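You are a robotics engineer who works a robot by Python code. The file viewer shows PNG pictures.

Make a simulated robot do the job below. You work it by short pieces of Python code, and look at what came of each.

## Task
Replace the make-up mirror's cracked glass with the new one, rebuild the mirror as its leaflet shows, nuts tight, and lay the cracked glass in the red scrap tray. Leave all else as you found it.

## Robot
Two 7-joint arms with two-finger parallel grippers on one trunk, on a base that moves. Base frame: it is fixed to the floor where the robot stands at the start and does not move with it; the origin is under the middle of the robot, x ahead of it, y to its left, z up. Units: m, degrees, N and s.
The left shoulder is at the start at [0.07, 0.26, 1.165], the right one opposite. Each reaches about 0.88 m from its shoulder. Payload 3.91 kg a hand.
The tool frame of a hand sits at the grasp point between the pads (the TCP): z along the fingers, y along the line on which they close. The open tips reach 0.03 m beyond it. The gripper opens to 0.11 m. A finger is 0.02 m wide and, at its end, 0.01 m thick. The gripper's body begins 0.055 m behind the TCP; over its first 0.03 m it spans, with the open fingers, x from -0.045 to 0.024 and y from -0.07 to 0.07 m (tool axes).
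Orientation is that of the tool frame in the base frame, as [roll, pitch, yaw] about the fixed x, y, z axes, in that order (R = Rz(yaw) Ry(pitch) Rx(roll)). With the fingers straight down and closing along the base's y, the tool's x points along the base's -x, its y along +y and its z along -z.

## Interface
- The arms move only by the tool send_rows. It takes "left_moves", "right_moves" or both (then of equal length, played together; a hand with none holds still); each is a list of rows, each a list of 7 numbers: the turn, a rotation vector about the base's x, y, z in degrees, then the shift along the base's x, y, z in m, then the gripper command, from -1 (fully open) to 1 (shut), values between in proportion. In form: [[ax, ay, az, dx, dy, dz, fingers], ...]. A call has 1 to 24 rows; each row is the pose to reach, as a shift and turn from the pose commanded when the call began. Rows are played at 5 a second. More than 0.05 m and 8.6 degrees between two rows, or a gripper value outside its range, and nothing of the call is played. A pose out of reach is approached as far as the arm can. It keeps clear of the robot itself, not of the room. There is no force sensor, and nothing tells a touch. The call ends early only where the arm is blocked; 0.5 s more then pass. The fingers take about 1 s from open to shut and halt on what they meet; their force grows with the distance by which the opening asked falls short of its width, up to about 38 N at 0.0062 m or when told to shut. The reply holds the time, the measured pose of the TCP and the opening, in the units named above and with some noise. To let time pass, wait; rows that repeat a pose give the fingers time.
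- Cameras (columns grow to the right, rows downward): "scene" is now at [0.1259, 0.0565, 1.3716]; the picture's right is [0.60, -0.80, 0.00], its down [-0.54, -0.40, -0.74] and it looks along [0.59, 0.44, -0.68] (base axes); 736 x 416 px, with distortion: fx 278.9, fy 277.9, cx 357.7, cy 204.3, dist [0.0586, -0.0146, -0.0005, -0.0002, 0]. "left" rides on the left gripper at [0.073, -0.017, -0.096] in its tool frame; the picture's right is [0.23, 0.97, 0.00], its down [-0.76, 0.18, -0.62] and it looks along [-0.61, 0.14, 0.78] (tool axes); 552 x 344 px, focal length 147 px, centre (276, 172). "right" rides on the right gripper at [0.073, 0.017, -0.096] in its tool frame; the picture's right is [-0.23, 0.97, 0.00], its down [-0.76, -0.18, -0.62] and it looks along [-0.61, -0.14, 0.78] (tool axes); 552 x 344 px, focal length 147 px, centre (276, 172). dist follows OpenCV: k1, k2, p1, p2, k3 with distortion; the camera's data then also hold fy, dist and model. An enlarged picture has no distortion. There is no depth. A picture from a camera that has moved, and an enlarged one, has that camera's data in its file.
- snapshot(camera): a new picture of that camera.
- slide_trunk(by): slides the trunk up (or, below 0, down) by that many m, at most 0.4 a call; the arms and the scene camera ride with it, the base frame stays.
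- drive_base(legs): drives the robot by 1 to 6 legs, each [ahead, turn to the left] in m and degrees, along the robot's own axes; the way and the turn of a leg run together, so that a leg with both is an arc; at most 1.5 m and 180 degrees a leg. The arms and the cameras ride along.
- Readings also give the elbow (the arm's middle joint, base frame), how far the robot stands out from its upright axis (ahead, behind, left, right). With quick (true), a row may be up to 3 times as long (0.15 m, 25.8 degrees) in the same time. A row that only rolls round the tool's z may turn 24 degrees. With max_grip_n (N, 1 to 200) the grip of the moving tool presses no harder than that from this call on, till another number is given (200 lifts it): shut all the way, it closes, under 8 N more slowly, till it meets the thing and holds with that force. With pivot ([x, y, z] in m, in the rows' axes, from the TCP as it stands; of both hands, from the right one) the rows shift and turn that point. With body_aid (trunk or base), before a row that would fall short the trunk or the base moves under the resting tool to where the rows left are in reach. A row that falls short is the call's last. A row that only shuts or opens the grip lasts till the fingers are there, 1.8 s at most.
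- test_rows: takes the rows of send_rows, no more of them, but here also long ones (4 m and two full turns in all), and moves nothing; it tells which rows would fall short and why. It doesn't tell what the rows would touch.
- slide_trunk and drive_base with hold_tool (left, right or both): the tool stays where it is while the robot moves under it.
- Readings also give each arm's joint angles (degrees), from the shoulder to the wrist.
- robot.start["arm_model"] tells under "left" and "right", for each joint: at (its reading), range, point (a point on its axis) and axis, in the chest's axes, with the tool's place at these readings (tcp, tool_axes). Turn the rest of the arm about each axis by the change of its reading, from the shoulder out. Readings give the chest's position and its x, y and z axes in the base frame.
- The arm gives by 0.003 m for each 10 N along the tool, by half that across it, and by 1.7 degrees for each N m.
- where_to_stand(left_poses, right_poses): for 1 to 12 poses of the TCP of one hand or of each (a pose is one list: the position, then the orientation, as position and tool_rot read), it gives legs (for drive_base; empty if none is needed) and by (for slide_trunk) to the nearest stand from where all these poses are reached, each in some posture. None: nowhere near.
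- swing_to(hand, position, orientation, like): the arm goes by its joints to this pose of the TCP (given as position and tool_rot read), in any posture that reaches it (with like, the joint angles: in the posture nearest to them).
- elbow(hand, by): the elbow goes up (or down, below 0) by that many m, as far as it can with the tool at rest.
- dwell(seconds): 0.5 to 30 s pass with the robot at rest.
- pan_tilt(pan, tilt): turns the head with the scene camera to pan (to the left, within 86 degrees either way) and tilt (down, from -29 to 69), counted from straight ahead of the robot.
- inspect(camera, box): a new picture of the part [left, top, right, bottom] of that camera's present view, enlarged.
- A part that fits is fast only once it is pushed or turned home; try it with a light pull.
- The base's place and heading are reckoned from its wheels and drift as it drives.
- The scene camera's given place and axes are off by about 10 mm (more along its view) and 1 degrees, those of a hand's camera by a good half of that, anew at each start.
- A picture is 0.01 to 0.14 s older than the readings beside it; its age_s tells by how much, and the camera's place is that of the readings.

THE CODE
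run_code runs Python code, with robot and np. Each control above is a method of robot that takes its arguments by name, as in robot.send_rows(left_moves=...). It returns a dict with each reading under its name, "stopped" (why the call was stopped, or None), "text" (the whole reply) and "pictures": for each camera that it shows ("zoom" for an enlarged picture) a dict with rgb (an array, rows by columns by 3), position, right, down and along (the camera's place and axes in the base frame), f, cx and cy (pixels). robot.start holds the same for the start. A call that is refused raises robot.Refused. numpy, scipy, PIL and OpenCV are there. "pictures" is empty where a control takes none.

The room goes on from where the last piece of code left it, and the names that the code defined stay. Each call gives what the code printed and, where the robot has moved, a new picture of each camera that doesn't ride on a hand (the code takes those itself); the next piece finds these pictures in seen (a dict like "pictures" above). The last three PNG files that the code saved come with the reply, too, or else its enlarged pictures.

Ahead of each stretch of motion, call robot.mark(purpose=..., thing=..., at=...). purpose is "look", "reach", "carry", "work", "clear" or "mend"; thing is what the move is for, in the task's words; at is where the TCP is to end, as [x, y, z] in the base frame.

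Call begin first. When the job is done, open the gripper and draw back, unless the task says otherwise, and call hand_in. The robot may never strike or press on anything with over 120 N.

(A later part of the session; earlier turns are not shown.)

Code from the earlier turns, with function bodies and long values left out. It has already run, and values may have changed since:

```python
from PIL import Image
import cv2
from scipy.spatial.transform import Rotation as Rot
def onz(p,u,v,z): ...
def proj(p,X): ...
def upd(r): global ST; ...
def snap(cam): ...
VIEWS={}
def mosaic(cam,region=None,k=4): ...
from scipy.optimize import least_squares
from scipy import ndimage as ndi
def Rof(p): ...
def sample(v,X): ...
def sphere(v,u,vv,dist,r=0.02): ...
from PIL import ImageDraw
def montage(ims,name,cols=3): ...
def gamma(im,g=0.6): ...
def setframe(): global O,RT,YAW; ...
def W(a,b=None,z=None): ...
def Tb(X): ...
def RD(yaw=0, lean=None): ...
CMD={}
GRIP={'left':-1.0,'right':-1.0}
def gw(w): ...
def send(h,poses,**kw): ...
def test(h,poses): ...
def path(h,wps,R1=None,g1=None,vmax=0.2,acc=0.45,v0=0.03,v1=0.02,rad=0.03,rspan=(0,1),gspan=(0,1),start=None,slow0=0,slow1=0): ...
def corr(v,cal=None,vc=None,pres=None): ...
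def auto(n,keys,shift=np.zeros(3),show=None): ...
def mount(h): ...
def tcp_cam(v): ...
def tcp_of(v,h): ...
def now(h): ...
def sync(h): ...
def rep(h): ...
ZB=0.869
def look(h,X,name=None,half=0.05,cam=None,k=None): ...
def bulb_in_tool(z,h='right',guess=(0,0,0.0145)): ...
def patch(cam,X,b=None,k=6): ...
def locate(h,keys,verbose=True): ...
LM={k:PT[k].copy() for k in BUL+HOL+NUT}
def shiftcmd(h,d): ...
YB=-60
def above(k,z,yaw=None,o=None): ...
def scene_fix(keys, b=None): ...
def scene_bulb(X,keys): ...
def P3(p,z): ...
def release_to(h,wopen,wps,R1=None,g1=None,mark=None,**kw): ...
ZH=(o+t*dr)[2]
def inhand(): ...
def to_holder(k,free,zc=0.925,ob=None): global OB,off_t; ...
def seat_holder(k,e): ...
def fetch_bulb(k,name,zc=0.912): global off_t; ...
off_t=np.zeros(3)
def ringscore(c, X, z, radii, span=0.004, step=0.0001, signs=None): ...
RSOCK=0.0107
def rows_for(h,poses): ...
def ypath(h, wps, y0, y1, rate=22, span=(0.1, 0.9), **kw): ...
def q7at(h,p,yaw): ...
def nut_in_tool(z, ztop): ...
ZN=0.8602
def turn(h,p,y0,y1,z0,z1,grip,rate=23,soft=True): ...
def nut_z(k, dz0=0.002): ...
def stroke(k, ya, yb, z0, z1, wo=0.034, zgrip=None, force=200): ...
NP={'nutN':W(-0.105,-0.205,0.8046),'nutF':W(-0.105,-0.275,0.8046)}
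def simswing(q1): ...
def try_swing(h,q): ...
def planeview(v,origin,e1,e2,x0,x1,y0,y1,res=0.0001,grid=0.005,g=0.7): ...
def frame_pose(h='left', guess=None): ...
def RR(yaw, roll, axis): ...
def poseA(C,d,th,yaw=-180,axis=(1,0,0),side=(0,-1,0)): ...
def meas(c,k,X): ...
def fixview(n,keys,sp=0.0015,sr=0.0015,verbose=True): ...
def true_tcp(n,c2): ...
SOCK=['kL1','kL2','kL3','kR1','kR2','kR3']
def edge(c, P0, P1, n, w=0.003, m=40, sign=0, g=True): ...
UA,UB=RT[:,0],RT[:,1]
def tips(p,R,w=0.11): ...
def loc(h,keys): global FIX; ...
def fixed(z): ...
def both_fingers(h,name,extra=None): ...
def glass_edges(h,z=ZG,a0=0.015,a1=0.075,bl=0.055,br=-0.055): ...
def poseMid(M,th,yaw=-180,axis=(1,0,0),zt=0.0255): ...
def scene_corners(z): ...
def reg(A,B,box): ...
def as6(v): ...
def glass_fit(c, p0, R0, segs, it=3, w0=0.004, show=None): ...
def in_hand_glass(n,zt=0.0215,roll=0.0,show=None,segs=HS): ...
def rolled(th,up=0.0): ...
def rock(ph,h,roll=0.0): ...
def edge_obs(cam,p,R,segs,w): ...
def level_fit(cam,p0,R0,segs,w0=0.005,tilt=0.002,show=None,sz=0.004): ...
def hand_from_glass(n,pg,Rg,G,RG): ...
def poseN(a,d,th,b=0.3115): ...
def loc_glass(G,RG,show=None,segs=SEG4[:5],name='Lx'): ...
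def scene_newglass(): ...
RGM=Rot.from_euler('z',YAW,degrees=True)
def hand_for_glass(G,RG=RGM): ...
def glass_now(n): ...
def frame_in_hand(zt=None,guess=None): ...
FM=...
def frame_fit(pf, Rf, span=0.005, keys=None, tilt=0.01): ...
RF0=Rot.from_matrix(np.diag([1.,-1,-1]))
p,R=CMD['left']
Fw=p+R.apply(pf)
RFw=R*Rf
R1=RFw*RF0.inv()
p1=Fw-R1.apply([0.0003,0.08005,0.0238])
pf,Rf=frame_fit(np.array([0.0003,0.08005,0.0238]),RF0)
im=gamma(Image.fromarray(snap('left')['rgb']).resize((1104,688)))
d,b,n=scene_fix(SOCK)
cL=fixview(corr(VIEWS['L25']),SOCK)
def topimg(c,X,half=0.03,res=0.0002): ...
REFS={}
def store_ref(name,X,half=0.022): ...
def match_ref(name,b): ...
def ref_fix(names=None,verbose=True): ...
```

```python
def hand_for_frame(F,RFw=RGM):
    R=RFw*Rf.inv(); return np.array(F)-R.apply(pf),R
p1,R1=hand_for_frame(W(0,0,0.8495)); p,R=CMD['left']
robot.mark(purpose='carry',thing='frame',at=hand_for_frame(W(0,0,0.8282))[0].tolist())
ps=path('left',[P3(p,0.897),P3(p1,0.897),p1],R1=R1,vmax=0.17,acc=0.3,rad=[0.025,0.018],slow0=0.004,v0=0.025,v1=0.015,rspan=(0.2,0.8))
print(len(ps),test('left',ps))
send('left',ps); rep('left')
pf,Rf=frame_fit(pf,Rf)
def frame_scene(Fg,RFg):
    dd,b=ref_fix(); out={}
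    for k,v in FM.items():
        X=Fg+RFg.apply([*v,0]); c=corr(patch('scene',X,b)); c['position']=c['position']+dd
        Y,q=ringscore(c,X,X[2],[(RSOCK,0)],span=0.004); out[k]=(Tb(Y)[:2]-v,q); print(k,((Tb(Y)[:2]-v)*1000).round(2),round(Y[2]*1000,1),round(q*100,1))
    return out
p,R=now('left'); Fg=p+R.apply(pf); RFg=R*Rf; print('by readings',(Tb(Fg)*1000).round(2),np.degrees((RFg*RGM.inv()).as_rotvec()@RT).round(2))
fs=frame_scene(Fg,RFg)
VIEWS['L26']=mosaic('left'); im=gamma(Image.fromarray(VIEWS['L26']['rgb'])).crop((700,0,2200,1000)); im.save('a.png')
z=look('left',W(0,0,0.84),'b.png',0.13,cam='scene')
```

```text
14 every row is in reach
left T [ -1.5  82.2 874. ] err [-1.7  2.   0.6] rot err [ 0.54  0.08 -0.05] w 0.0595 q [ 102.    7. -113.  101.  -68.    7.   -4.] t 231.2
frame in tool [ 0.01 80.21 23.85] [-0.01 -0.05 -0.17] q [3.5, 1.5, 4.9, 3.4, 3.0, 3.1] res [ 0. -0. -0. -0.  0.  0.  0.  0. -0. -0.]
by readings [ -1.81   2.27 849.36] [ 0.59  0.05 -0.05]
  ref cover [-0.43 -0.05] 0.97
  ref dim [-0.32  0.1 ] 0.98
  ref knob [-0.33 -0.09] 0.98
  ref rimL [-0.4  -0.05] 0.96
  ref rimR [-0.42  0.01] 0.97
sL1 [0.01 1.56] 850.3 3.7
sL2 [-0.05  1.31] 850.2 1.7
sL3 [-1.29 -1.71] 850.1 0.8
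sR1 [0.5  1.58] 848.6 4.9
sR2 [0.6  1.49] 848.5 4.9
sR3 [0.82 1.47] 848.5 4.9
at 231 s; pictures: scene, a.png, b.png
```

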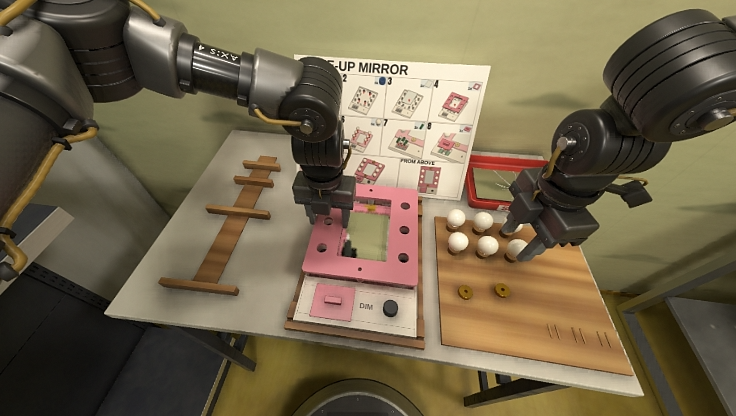

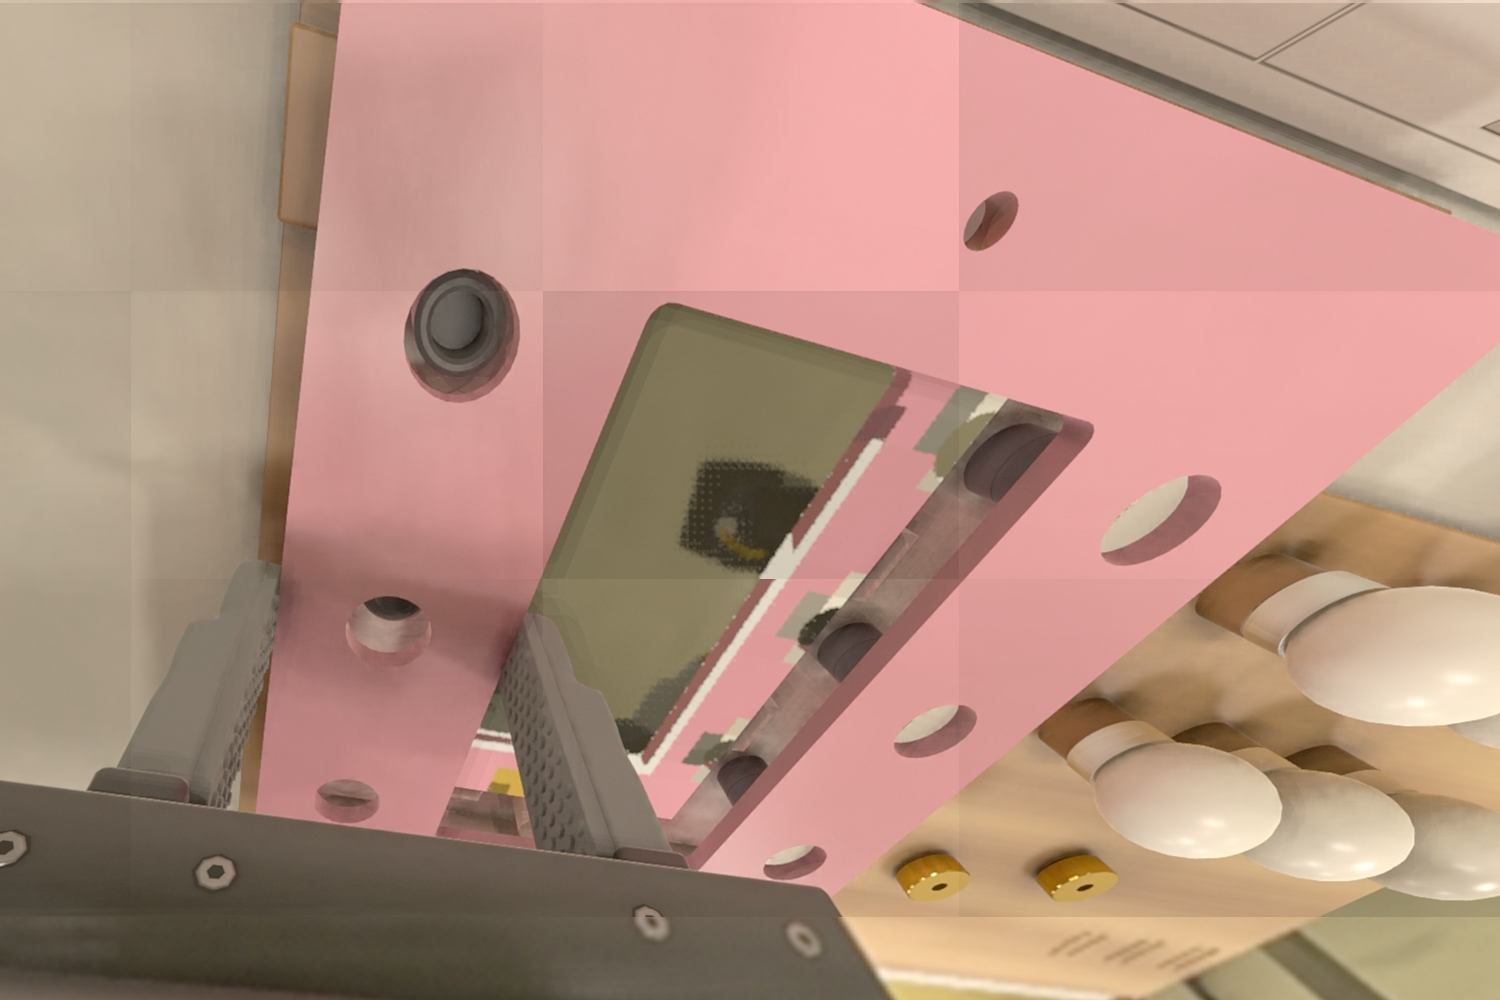

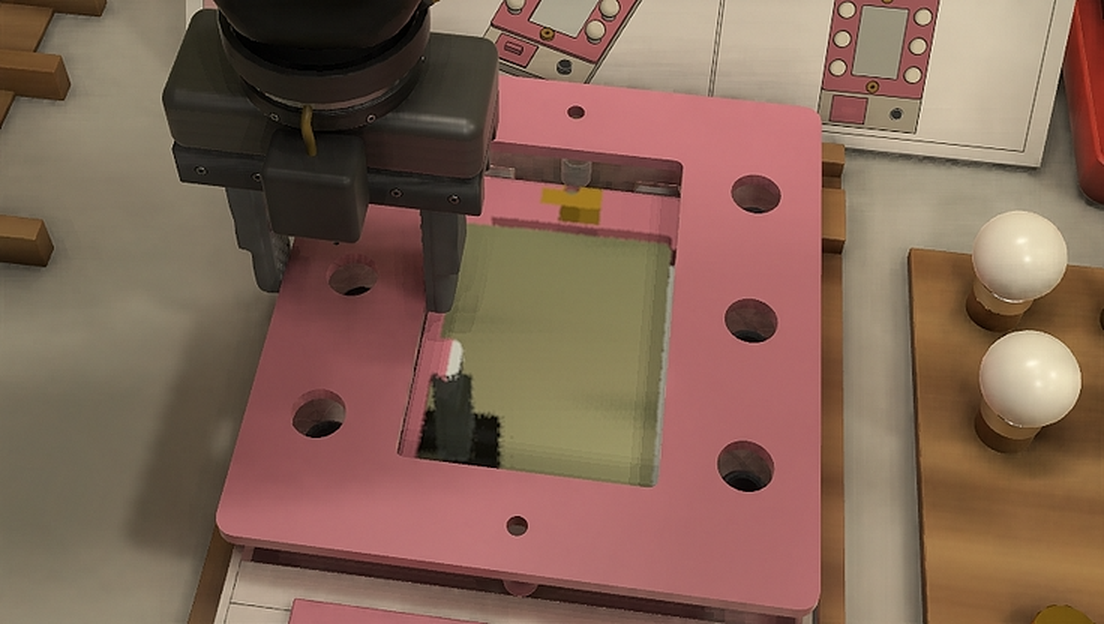

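```python
LM['nBN']=W(-0.1043,-0.2045,0.8185); LM['nBF']=W(-0.0902,-0.2741,0.8185)
def frame_true(lkeys,fkeys=('sL1','sL2','sR1','sR2','sR3'),studs=True):
    dd,bs=ref_fix(verbose=False); b=snap('left'); p,R=tcp_cam(b); R=Rot.from_matrix(R); ob=[]; ob2=[]
    for k in lkeys:
        z=patch('left',LM[k],b,k=4 if k[0]=='b' else 6)
        if z is None: continue
        c=corr(z); uv,a,q,ok=meas(c,k,LM[k])
        if ok and (k[0]=='b' or q>2.5): ob.append((c,LM[k],uv,k))
    items=[(k,FM[k],RSOCK) for k in fkeys]+([('stN',(-0.1024,0),RST),('stF',(0.1024,0),RST)] if studs else [])
    for k,v,r in items:
        xt=pf+Rf.apply([*v,0]); X=p+R.apply(xt); c=corr(patch('scene',X,bs)); c['position']=c['position']+dd
        Y,q=ringscore(c,X,X[2],[(r,0)],span=0.004)
        if q>0.025: ob2.append((c,xt,proj(c,Y)[0],k))
    def f(x):
        Q=Rot.from_rotvec(x[3:])
        return np.concatenate([x[:3]/0.0015,x[3:]/0.002]+[(proj(c,Q.inv().apply(X-p-x[:3])+p)[0]-uv)/(0.8 if k[0]!='b' else 1.5) for c,X,uv,k in ob]+[(proj(c,p+x[:3]+(Q*R).apply(xt))[0]-uv)/0.6 for c,xt,uv,k in ob2])
    s=least_squares(f,np.zeros(6),x_scale=0.001,loss='soft_l1'); x=s.x
    pt=p+x[:3]; Rt=Rot.from_rotvec(x[3:])*R; F=pt+Rt.apply(pf); RFw=Rt*Rf
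    print([o[3] for o in ob+ob2],'res',s.fun[6:].round(1))
    print('frame at',(Tb(F)*1000).round(2),'turn',np.degrees((RFw*RGM.inv()).as_rotvec()@RT).round(2),'true-cmd',((pt-CMD['left'][0])@RT*1000).round(2),np.degrees((Rt*CMD['left'][1].inv()).as_rotvec()@RT).round(2))
    return pt,Rt
# stud-hole radius
dd,bs=ref_fix(verbose=False); X=Fg+RFg.apply([-0.1024,0,0]); c=corr(patch('scene',X,bs)); c['position']=c['position']+dd
for r in (0.0035,0.00375,0.004,0.00425,0.0045): 
    Y,q=ringscore(c,X,X[2],[(r,0)],span=0.004); print(r,(Tb(Y)*1000).round(2),round(q*100,2))
RST=0.004
pt,Rt=frame_true(['kL3','bH00','bH01','bH10','nBN','nBF'])
_=frame_true(['kL3','bH00','bH01','bH10','nBN','nBF'],fkeys=(),studs=False)
_=frame_true(['kL3'])
Image.fromarray(patch('left',LM['kL3'])['rgb']).resize((1104,688)).save('a.png')
```

```text
0.0035 [-102.84    1.72  849.46] 3.08
0.00375 [-102.05    1.73  849.46] 4.43
0.004 [-102.11    1.7   849.46] 4.93
0.00425 [-102.05    1.73  849.46] 3.24
0.0045 [-102.09    2.42  849.46] 1.9
['kL3', 'bH00', 'bH01', 'nBN', 'nBF', 'sL1', 'sR1', 'sR2', 'sR3', 'stN', 'stF'] res [ 6.4  1.   0.3  0.4  1.8  0.8 -0.6 -1.3  0.7 -0.5 -0.1 -0.3  1.5  0.5  0.6 -0.   0.1  0.1  1.4  0.7 -0.1 -1.2]
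frame at [ -0.28   1.49 850.38] turn [0.49 0.02 0.07] true-cmd [-0.37  1.3   1.52] [0.44 0.04 0.07]
['kL3', 'bH00', 'bH01', 'nBN', 'nBF'] res [ 0.1  0.1 -0.   0.3  0.7  0.5 -1.3 -0.8  0.6  0. ]
frame at [ -0.29   0.78 850.25] turn [ 0.51 -0.04  0.03] true-cmd [-0.34  0.58  1.43] [ 0.47 -0.01  0.03]
['kL3', 'sL1', 'sR1', 'sR2', 'sR3', 'stN', 'stF'] res [ 5.6  0.4 -0.8 -0.7  1.   0.6  0.6  0.2  0.6  0.4  0.3  0.5  0.4 -0.7]
frame at [ -0.41   1.52 850.55] turn [ 0.39  0.11 -0.02] true-cmd [-0.33  1.36  1.57] [ 0.35  0.13 -0.02]
at 231 s; pictures: a.png
```

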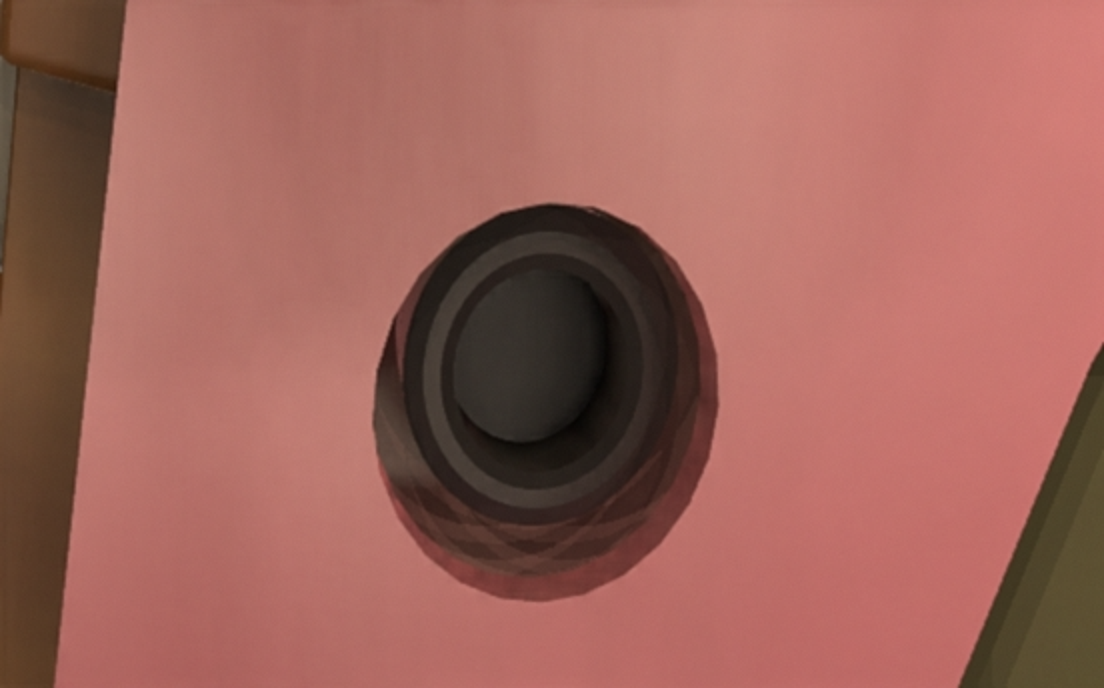

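```python
pt,Rt=frame_true(['bH00','bH01','bH10','nBN','nBF'])
def fixed_by(z,pt,Rt):
    c=corr(z); p,R=tcp_cam(z); Q=Rt.as_matrix()@R.T; Rc=Q@Rof(c)
    return dict(c,position=pt+Q@(c['position']-p),right=Rc[:,0],down=Rc[:,1],along=Rc[:,2])
def ringview(c,X,rs,half=0.013,res=0.00004):
    im=planeview(c,X,-UB,UA,-half,half,-half,half,res=res,grid=0.002,g=0.5); dr=ImageDraw.Draw(im); n=im.width/2
    for r in rs:
        for t in np.arange(0,360,15): x=n+r/res*np.cos(np.radians(t)); y=n+r/res*np.sin(np.radians(t)); dr.ellipse([x-1.5,y-1.5,x+1.5,y+1.5],fill='yellow')
    return im
c=fixed_by(patch('left',LM['kL3']),pt,Rt)
for rs in ([(0.00625,0)],[(0.008,0)],[(0.00625,0),(0.008,0)],[(0.0065,0),(0.008,0)]):
    Y,q=ringscore(c,LM['kL3'],0.828,rs,span=0.003); print(rs,((Y-LM['kL3'])@RT*1000).round(2),round(q*100,1))
montage([ringview(c,LM['kL3'],[0.00625,0.008]),ringview(cL,LM['kL3'],[0.00625,0.008])],'a.png',2)
```

```text
['bH00', 'bH01', 'nBN', 'nBF', 'sL1', 'sR1', 'sR2', 'sR3', 'stN', 'stF'] res [ 0.3  0.8  1.2  0.9 -0.4 -0.5  0.4 -0.4 -0.1 -0.3  0.4  0.  -0.1 -0.2 -0.3  0.1  0.5  0.2 -0.1 -0.6]
frame at [  0.08   1.61 849.79] turn [0.35 0.02 0.02] true-cmd [0.06 1.47 0.75] [0.31 0.05 0.02]
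[(0.00625, 0)] [0.43 0.86 0.  ] 3.4
[(0.008, 0)] [-0.09  3.07  0.  ] 2.1
[(0.00625, 0), (0.008, 0)] [0.86 1.41 0.  ] 3.4
[(0.0065, 0), (0.008, 0)] [0.92 1.6  0.  ] 2.7
at 231 s; pictures: a.png
```

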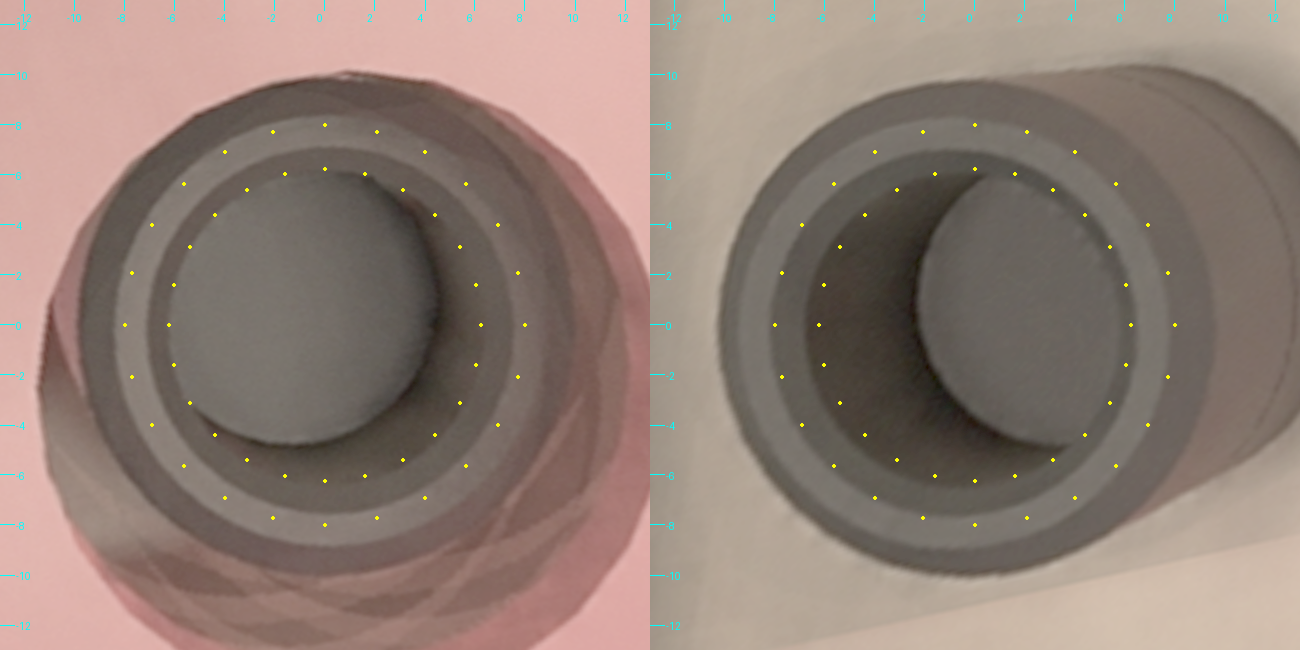

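```python
CMD['left']=(pt,Rt)
p1,R1=hand_for_frame(W(0,0,0.8445))
send('left',path('left',[p1],R1=R1,vmax=0.015,v0=0.012,v1=0.01))
pt,Rt=frame_true(['bH00','bH01','bH10','nBN','nBF'])
c=fixed_by(patch('left',LM['kL3']),pt,Rt)
montage([ringview(c,LM['kL3'],[0.0073,0.0086])],'a.png',2)
z=look('left',W(0,0,0.84),'b.png',0.13,cam='scene')
```

```text
['bH00', 'bH01', 'nBN', 'nBF', 'sL1', 'sL2', 'sR1', 'sR2', 'sR3', 'stN', 'stF'] res [ 0.4  0.9  0.6  0.7 -0.5 -0.5  0.4 -0.3  0.2 -0.   0.  -0.6  0.3 -0.   0.1 -0.  -0.6  0.1  0.4  0.5 -0.4 -0.5]
frame at [  0.93  -0.81 843.8 ] turn [0.05 0.47 0.05] true-cmd [ 1.06 -0.83 -0.63] [0.05 0.47 0.05]
at 232 s; pictures: scene, a.png, b.png
```

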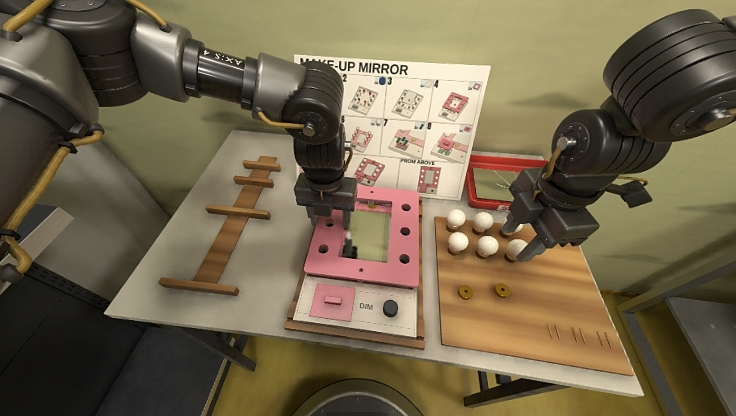

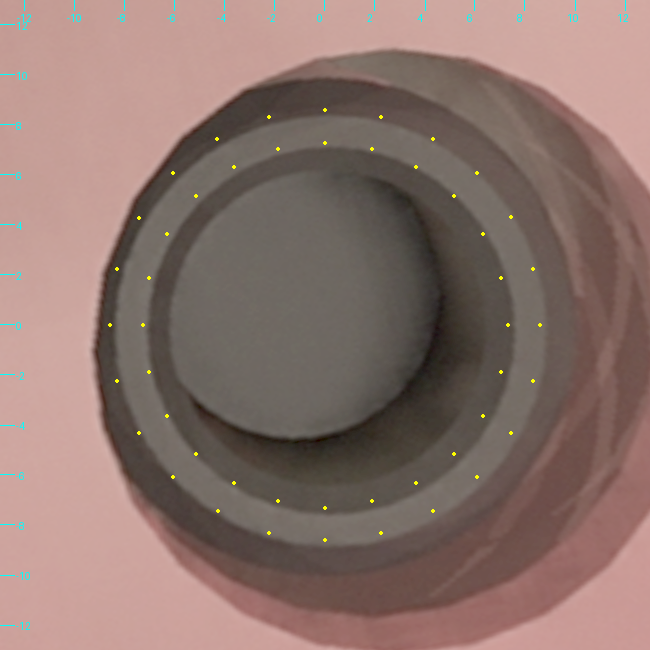

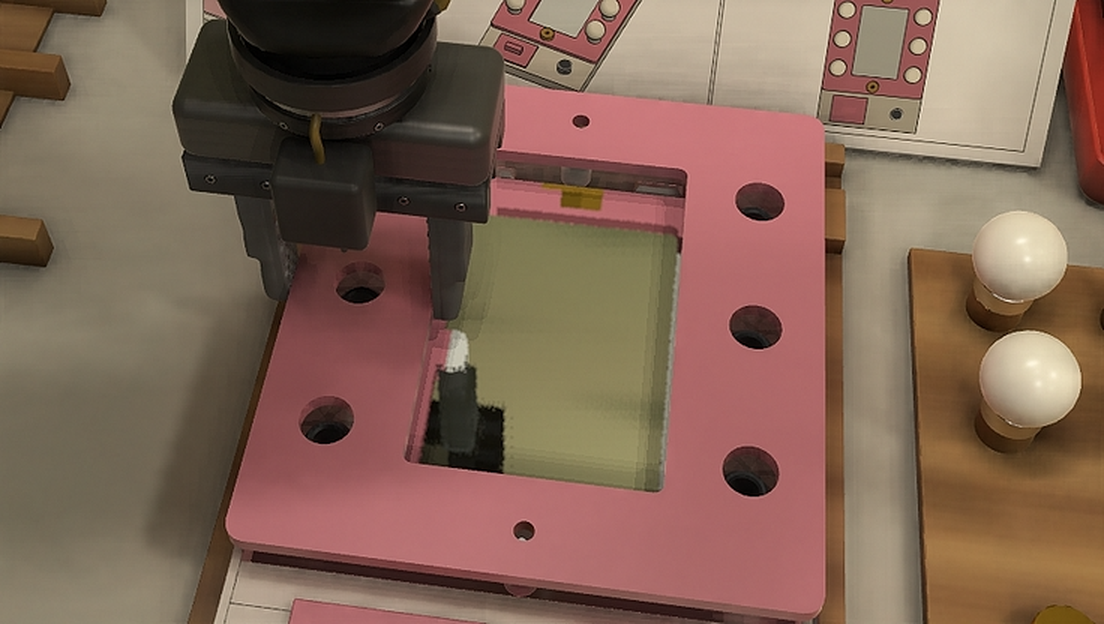

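```python
CMD['left']=(pt,Rt)
RFg=Rot.from_rotvec(RT@np.radians([0.03,0.12,0]))*RGM
p1,R1=hand_for_frame(W(0.0002,-0.0001,0.8438),RFg); p2,_=hand_for_frame(W(0.0002,-0.0001,0.8375),RFg)
send('left',[(p1,R1,1),(p1+(p2-p1)*0.15,R1,1),(p1+(p2-p1)*0.55,R1,1),(p2,R1,1)])
pf,Rf=frame_fit(pf,Rf)
pt,Rt=frame_true(['bH00','bH01','bH10','nBN','nBF'])
c=fixed_by(patch('left',LM['kL3']),pt,Rt)
montage([ringview(c,LM['kL3'],[0.0073,0.0086])],'a.png',2)
z=look('left',W(0,0,0.84),'b.png',0.13,cam='scene')
```

```text
frame in tool [-0.01 80.28 23.85] [-0.04 -0.08 -0.16] q [4.7, 4.2, 5.0, 4.9, 5.0, 5.0] res [ 0.1  0.1 -0.5 -0.2  0.2  0.1  0.  -0.   0.  -0.  -0.   0. ]
['bH00', 'bH01', 'nBN', 'nBF', 'sL1', 'sL2', 'sR1', 'sR2', 'sR3', 'stN', 'stF'] res [ 0.4  0.7  0.6  0.6 -0.4 -0.6  0.4 -0.2  0.3  0.2  0.1 -0.3 -0.1  0.1 -0.1 -0.1 -0.5 -0.3  0.7  0.5 -0.2 -0.7]
frame at [ -0.45   0.56 838.28] turn [-0.1  -0.06  0.04] true-cmd [-0.78  0.77  0.65] [-0.1  -0.21  0.04]
at 233 s; pictures: scene, a.png, b.png
```

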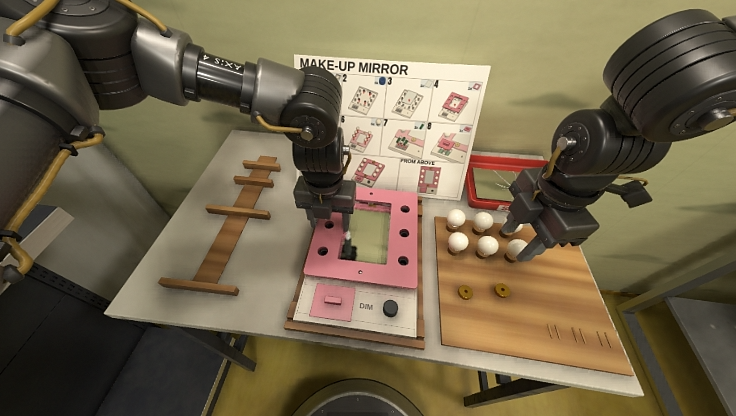

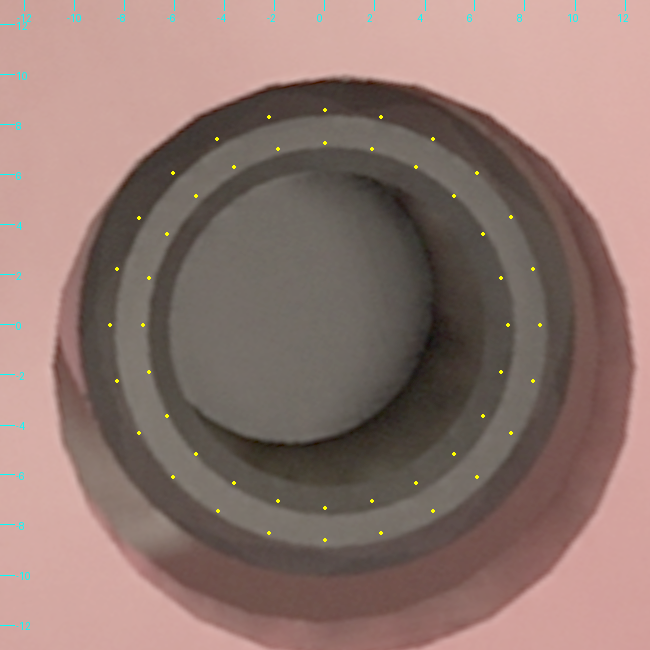

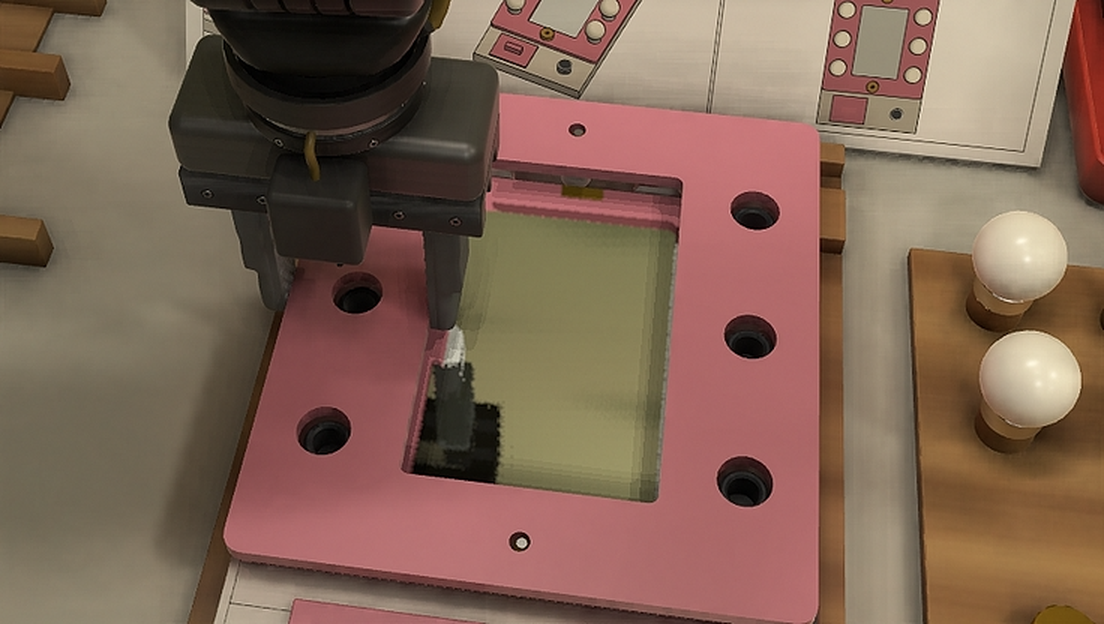

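```python
CMD['left']=(pt,Rt)
p2=pt+UA*0.0003-UB*0.0004+np.array([0,0,-0.0107])
send('left',path('left',[p2],vmax=0.02,v0=0.015,v1=0.008))
pf,Rf=frame_fit(pf,Rf)
pt,Rt=frame_true(['bH00','bH01','bH10','nBN','nBF'])
z=look('left',W(0,0,0.83),'b.png',0.13,cam='scene')
```

```text
frame in tool [ 0.   80.2  23.75] [-0.04 -0.22 -0.11] q [4.9, 4.4, 5.0, 4.4, 4.9, 5.0] res [-0.2 -0.   0.6  0.1 -0.2  0.  -0.4  0.2  0.  -0.1  0.1 -0.1]
['bH00', 'bH01', 'nBN', 'nBF', 'sL1', 'sL2', 'sR1', 'sR2', 'sR3', 'stN'] res [ 0.3  0.6  1.4  0.7 -0.7 -0.4  0.1 -0.2  0.  -0.3 -0.2 -0.   0.3  0.1  0.1 -0.2 -0.3 -0.  -0.1  0.1]
frame at [  0.33  -0.38 827.6 ] turn [-0.04  0.03  0.05] true-cmd [ 0.36 -0.64 -0.  ] [ 0.06 -0.05  0.06]
at 234 s; pictures: scene, b.png
```

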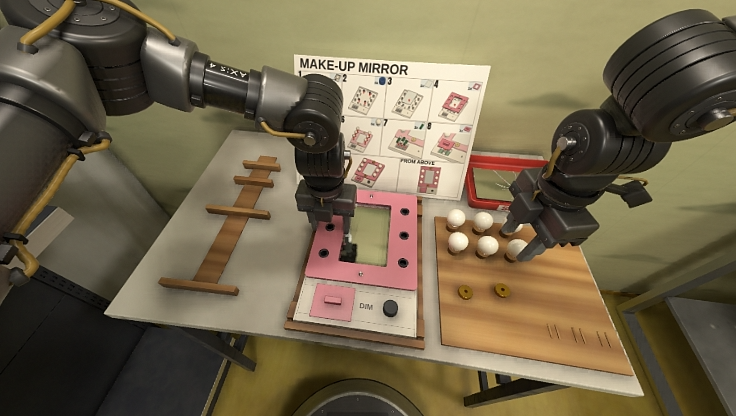

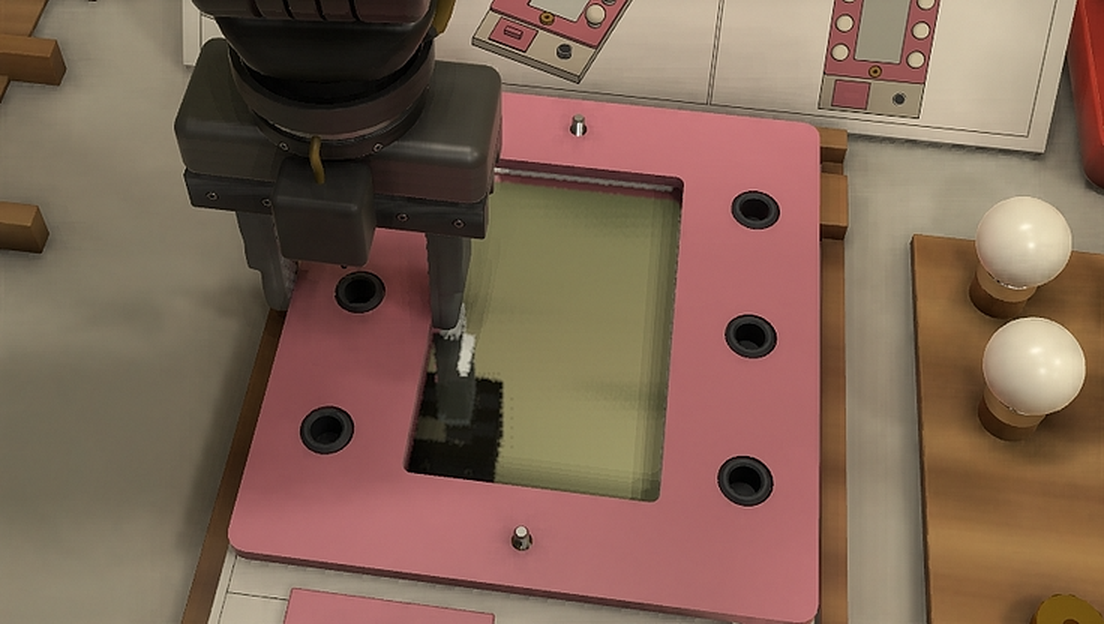

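```python
def pad(ps,n,front=0,first=None):
    return [first]*front+list(ps)+[ps[-1]]*(n-len(ps)-front)
def send2(pl,pr,**kw):
    n=max(len(pl),len(pr)); pl=pad(pl,n); pr=pad(pr,n)
    for i in range(0,n,24):
        a,b_=pl[i:i+24],pr[i:i+24]
        r=upd(robot.send_rows(left_moves=rows_for('left',a),right_moves=rows_for('right',b_),**kw))
        if r.get('stopped'):
            print('STOPPED',r['stopped'],r['text'][:600]); sync('left'); sync('right'); return r
        for h,ch in (('left',a),('right',b_)): CMD[h]=(np.array(ch[-1][0],float),ch[-1][1]); GRIP[h]=ch[-1][2]
    return r
rep('right')
CMD['left']=(pt,Rt)
PARKL=W(-0.03,0.31,0.94)
pl=path('left',[P3(pt,0.91),PARKL],R1=RD(180),vmax=0.2,rad=0.03,slow0=0.005,start=(pt,Rt,gw(0.076)),v1=0.03)
tg=P3(LM['nBN'],0.8412)
pr=ypath('right',[P3(tg,0.93),tg],-255,15,rate=24,span=(0.0,0.85),g1=gw(0.04),gspan=(0,0.5),rad=0.04,vmax=0.15,v0=0.04,v1=0.025)
print(len(pl),len(pr)); print([(Tb(p[0])*1000).round(0).tolist() for p in pr])
print(test('left',pl)); print(test('right',pr))
print(ZN,YB,ZB,ZH,off_t)
```

```text
right T [ -51.2 -258.9  951.6] err [-1.2  1.1  1.6] rot err [ 0.54 -0.07 -0.16] w 0.045 q [ 117.   42. -114.  138.  -71.    9.   85.] t 234.1
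10 16
[[-57.0, -253.0, 948.0], [-63.0, -246.0, 945.0], [-70.0, -239.0, 943.0], [-77.0, -233.0, 940.0], [-83.0, -226.0, 937.0], [-90.0, -220.0, 933.0], [-95.0, -214.0, 926.0], [-99.0, -210.0, 919.0], [-102.0, -207.0, 910.0], [-104.0, -205.0, 900.0], [-104.0, -205.0, 890.0], [-104.0, -205.0, 880.0], [-104.0, -205.0, 870.0], [-104.0, -205.0, 860.0], [-104.0, -205.0, 850.0], [-104.0, -205.0, 841.0]]
every row is in reach
every row is in reach
0.8602 -60 0.869 0.8464338276147078 [-0.0019 -0.      0.    ]
at 234 s; pictures: scene
```

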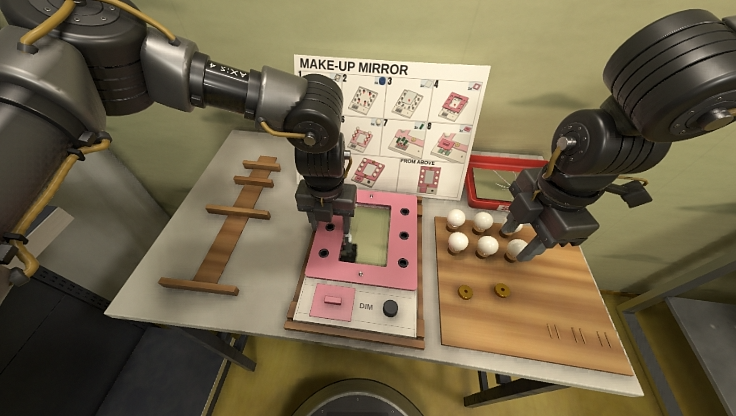

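```python
robot.mark(purpose='clear',thing='frame',at=PARKL.tolist())
send('left',[(pt,Rt,gw(0.076))]); send('left',pl)
dd,bs=ref_fix()
for k in FM:
    X=W(*FM[k],0.8282); c=corr(patch('scene',X,bs)); c['position']=c['position']+dd
    Y,q=ringscore(c,X,X[2],[(RSOCK,0)],span=0.003)
    K=LM['k'+k[1:]]; Y2,q2=ringscore(c,K,0.828,[(0.00625,0)],span=0.003)
    print(k,((Y-X)@RT*1000).round(2),round(q*100,1),((Y2-K)@RT*1000).round(2),round(q2*100,1)); LM[k]=Y
robot.mark(purpose='reach',thing='nut',at=tg.tolist())
send('right',pr,quick=True,max_grip_n=200); rep('right')
p,R=CMD['right']; z=look('right',LM['nBN'],'a.png',0.03)
pt,Rt=loc('right',['nBN','nBF','bH00','bH01','sR1','sR2'])
print(nut_in_tool(z,Tb(pt)[2]-0.8185))
```

```text
ref cover [-0.48 -0.03] 0.97
  ref dim [-0.49 -0.01] 0.99
  ref knob [-0.35 -0.08] 0.98
  ref rimL [-0.45 -0.04] 0.96
  ref rimR [-0.5  -0.03] 0.96
sL1 [ 0.01 -0.63  0.  ] 5.0 [-0.03 -0.25  0.  ] 4.4
sL2 [-0.24 -0.76  0.  ] 5.0 [-0.12 -0.22  0.  ] 4.8
sL3 [-0.27 -0.86  0.  ] 5.0 [ 0.1  -0.19  0.  ] 4.9
sR1 [ 0.01 -0.32  0.  ] 5.0 [0.06 0.03 0.  ] 4.4
sR2 [-0.02 -0.41  0.  ] 5.0 [ 0.03 -0.06  0.  ] 4.9
sR3 [-0.37 -0.51  0.  ] 5.0 [-0.06 -0.03  0.  ] 4.8
right T [-104.  -204.   841.9] err [0.3 0.5 0.7] rot err [-0.19 -0.29 -0.12] w 0.0395 q [ 103.   24. -126.  140.  -61.  -15. -169.] t 240.9
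true right [-106.03 -205.55  841.38] true-cmd [-1.73 -1.05  0.18] [-0.07 -0.31 -0.1 ] ['nBN', 'nBF', 'sR1'] res 1.8 w 0.0395
(array([-1.91,  0.87, 22.89]), 4.7)
at 241 s; pictures: scene, a.png
```

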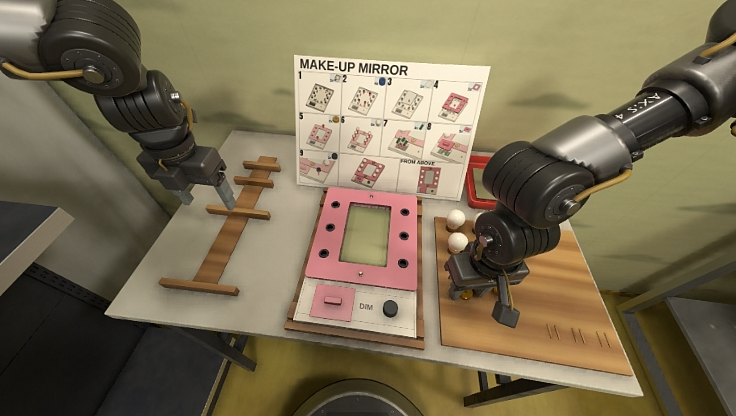

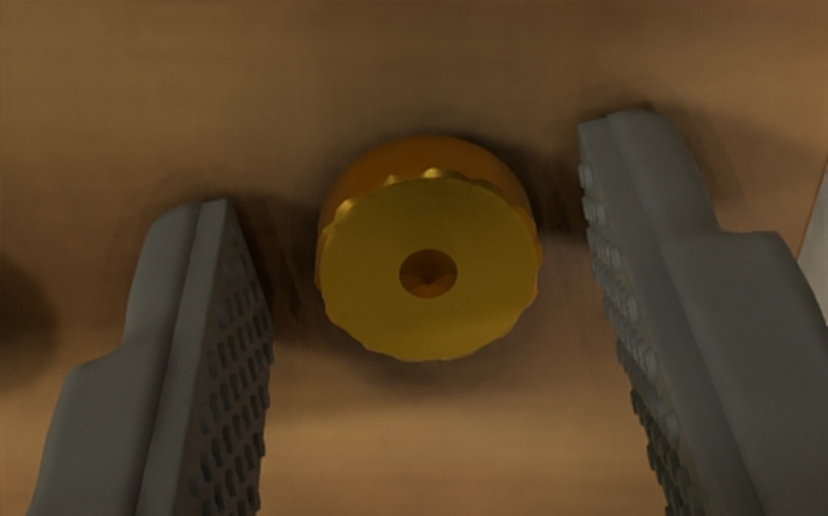

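```python
p,R=CMD['right']; p1=p+R.apply([-0.0019,0.0008,0.0012])
send('right',[(p1,R,gw(0.034)),(p1,R,gw(0.030)),(p1,R,1)],max_grip_n=200); rep('right')
z=look('right',LM['nBN'],'a.png',0.03)
pt,Rt=loc('right',['nBN','nBF','bH00','bH01','sR1','sR2'])
zt=Tb(pt)[2]-0.8185; print(nut_in_tool(z,zt))
```

```text
right T [-102.7 -203.2  841.1] err [-0.   0.   1.1] rot err [-0.24 -0.35 -0.19] w 0.0243 q [ 103.   24. -126.  139.  -61.  -14. -169.] t 242.0
true right [-104.65 -203.69  840.03] true-cmd [-1.97 -0.46  0.03] [-0.06 -0.39 -0.17] ['nBN', 'nBF', 'sR1'] res 6.1 w 0.0243
(array([-0.24, -0.09, 21.53]), 4.6)
at 242 s; pictures: scene, a.png
```

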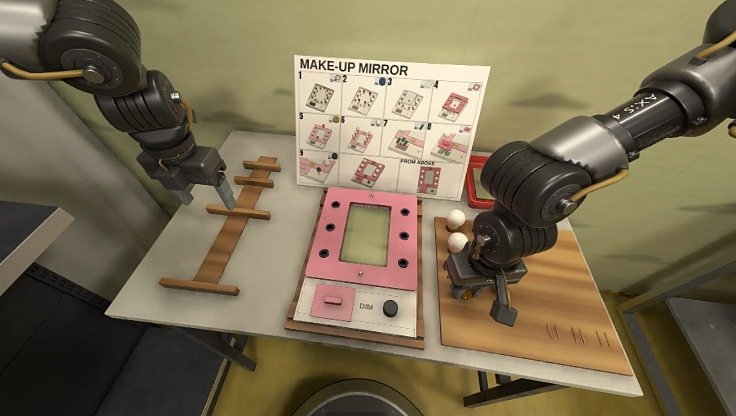

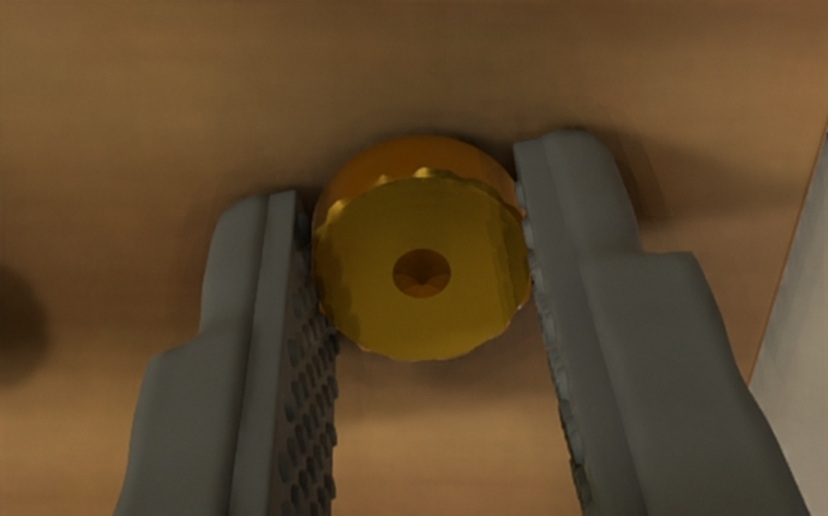

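```python
NUT=np.array([-0.00024,-0.0001,0.0215])
p,R=CMD['right']; tg=P3(LM['nutN']-R.apply(NUT),0.872)
robot.mark(purpose='carry',thing='nut',at=P3(tg,ZN+0.0043).tolist())
send('right',path('right',[P3(p,0.89),P3(tg,0.89),tg],vmax=0.2,rad=[0.03,0.016],v0=0.04,v1=0.015)); rep('right')
SK=['sL1','sL2','sL3','sR1','sR2','sR3']
pt,Rt=loc('right',SK)
z=look('right',pt+Rt.apply(NUT),'a.png',0.03); print(nut_in_tool(z,NUT[2]))
print('nut bottom off stud',((pt+Rt.apply(NUT+[0,0,0.0106])-P3(LM['nutN'],0.836))@RT*1000).round(2))
zs=look('right',P3(LM['nutN'],0.836),'b.png',0.03,cam='scene')
zl=look('left',P3(LM['nutN'],0.836),'c.png',0.03)
```

```text
right T [-103.4    1.2  870.5] err [-0.8  1.2 -1.5] rot err [-0.2  -0.38 -0.2 ] w 0.0243 q [ 106.   -5. -114.  117.  -60.    3. -157.] t 244.2
true right [-104.07    0.98  871.89] true-cmd [-1.45  0.96 -0.11] [-0.19 -0.37 -0.22] ['sL1', 'sR1', 'sR2'] res 0.4 w 0.0243
(array([-0.24, -0.09, 21.5 ]), 4.7)
nut bottom off stud [-1.24  0.85  3.8 ]
at 244 s; pictures: scene, a.png, b.png, c.png
```

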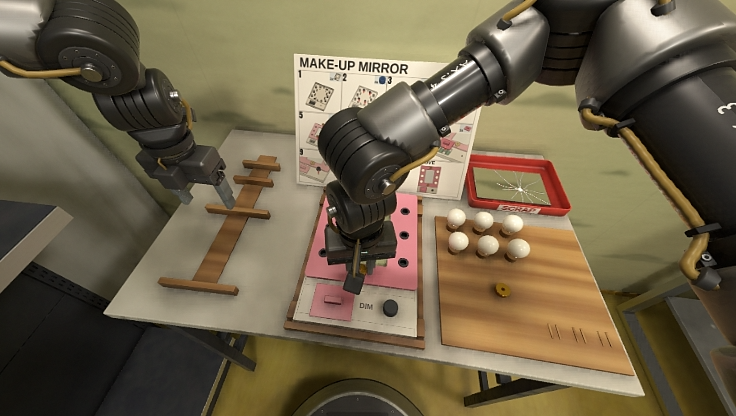

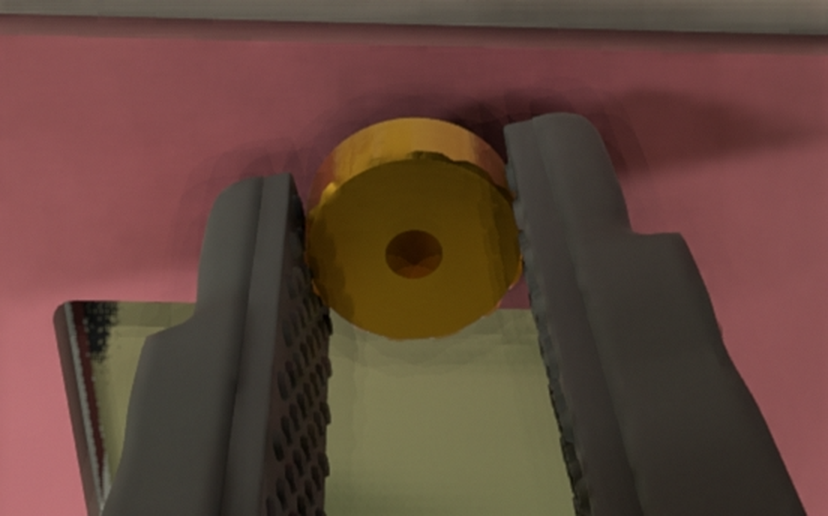

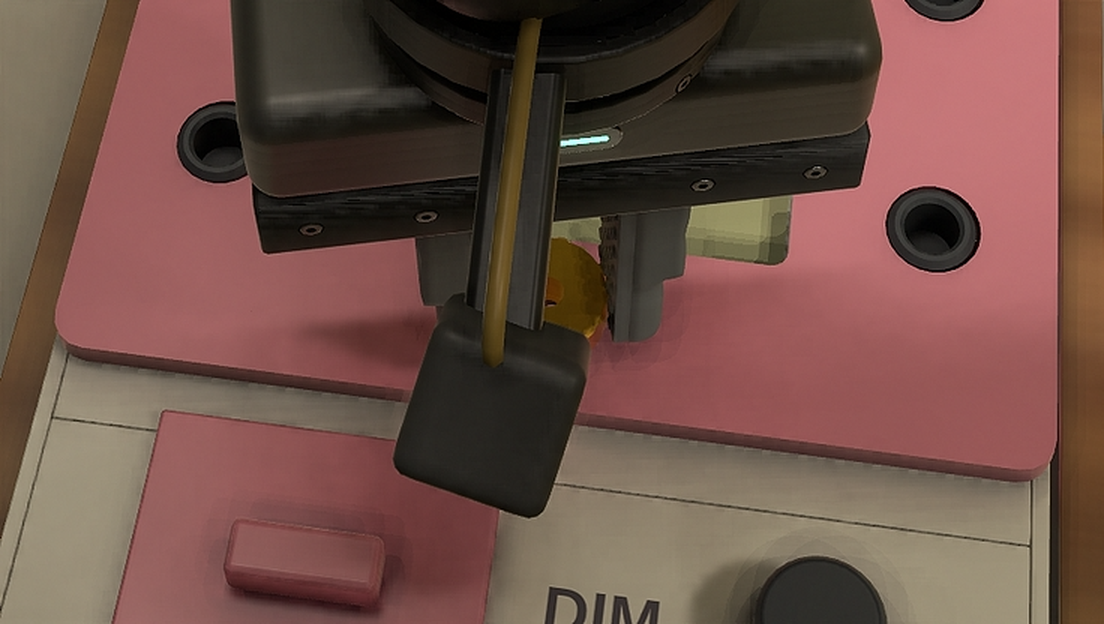

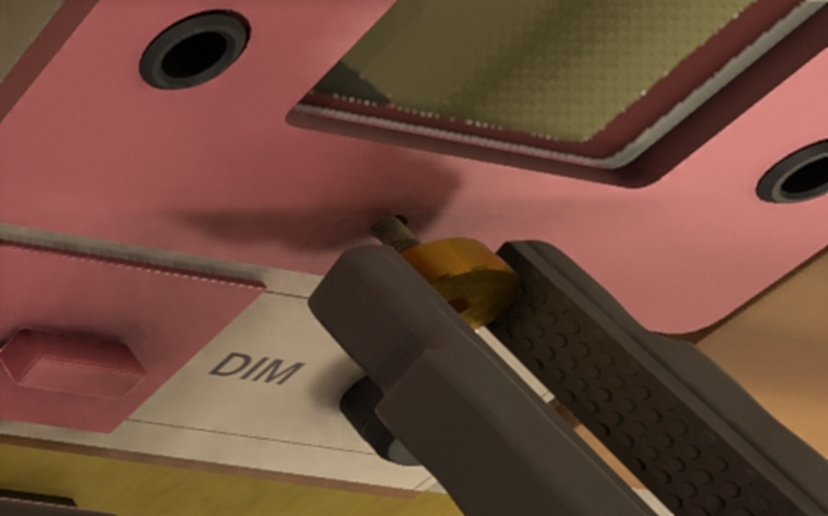

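```python
p,R=CMD['right']
e=pt+Rt.apply(NUT+[0,0,0.0106])-P3(LM['nutN'],0.836); e[2]=0
pa=p-e*0.9; dz=0.8635-pt[2]
send('right',[(pa+[0,0,-0.001],R,1),(pa+[0,0,-0.003],R,1),(pa+[0,0,-0.0055],R,1),(pa+[0,0,dz],R,1)]); rep('right')
pt,Rt=loc('right',SK)
z=look('right',pt+Rt.apply(NUT),'a.png',0.03); print(nut_in_tool(z,NUT[2]))
print('nut bottom off stud',((pt+Rt.apply(NUT+[0,0,0.0106])-P3(LM['nutN'],0.836))@RT*1000).round(2))
zl=look('left',P3(LM['nutN'],0.836),'c.png',0.03)
```

```text
right T [-103.1    0.   864.4] err [-1.6  0.8  0.8] rot err [-0.26 -0.27 -0.19] w 0.0243 q [ 106.   -5. -115.  117.  -60.    2. -158.] t 245.4
true right [-102.57   -0.02  864.57] true-cmd [-1.07  0.72  0.96] [-0.24 -0.28 -0.23] ['sL1', 'sR1', 'sR2'] res 0.3 w 0.0243
(array([-0.24, -0.09, 21.5 ]), 4.9)
nut bottom off stud [ 0.2  -0.18 -3.53]
at 245 s; pictures: scene, a.png, c.png
```

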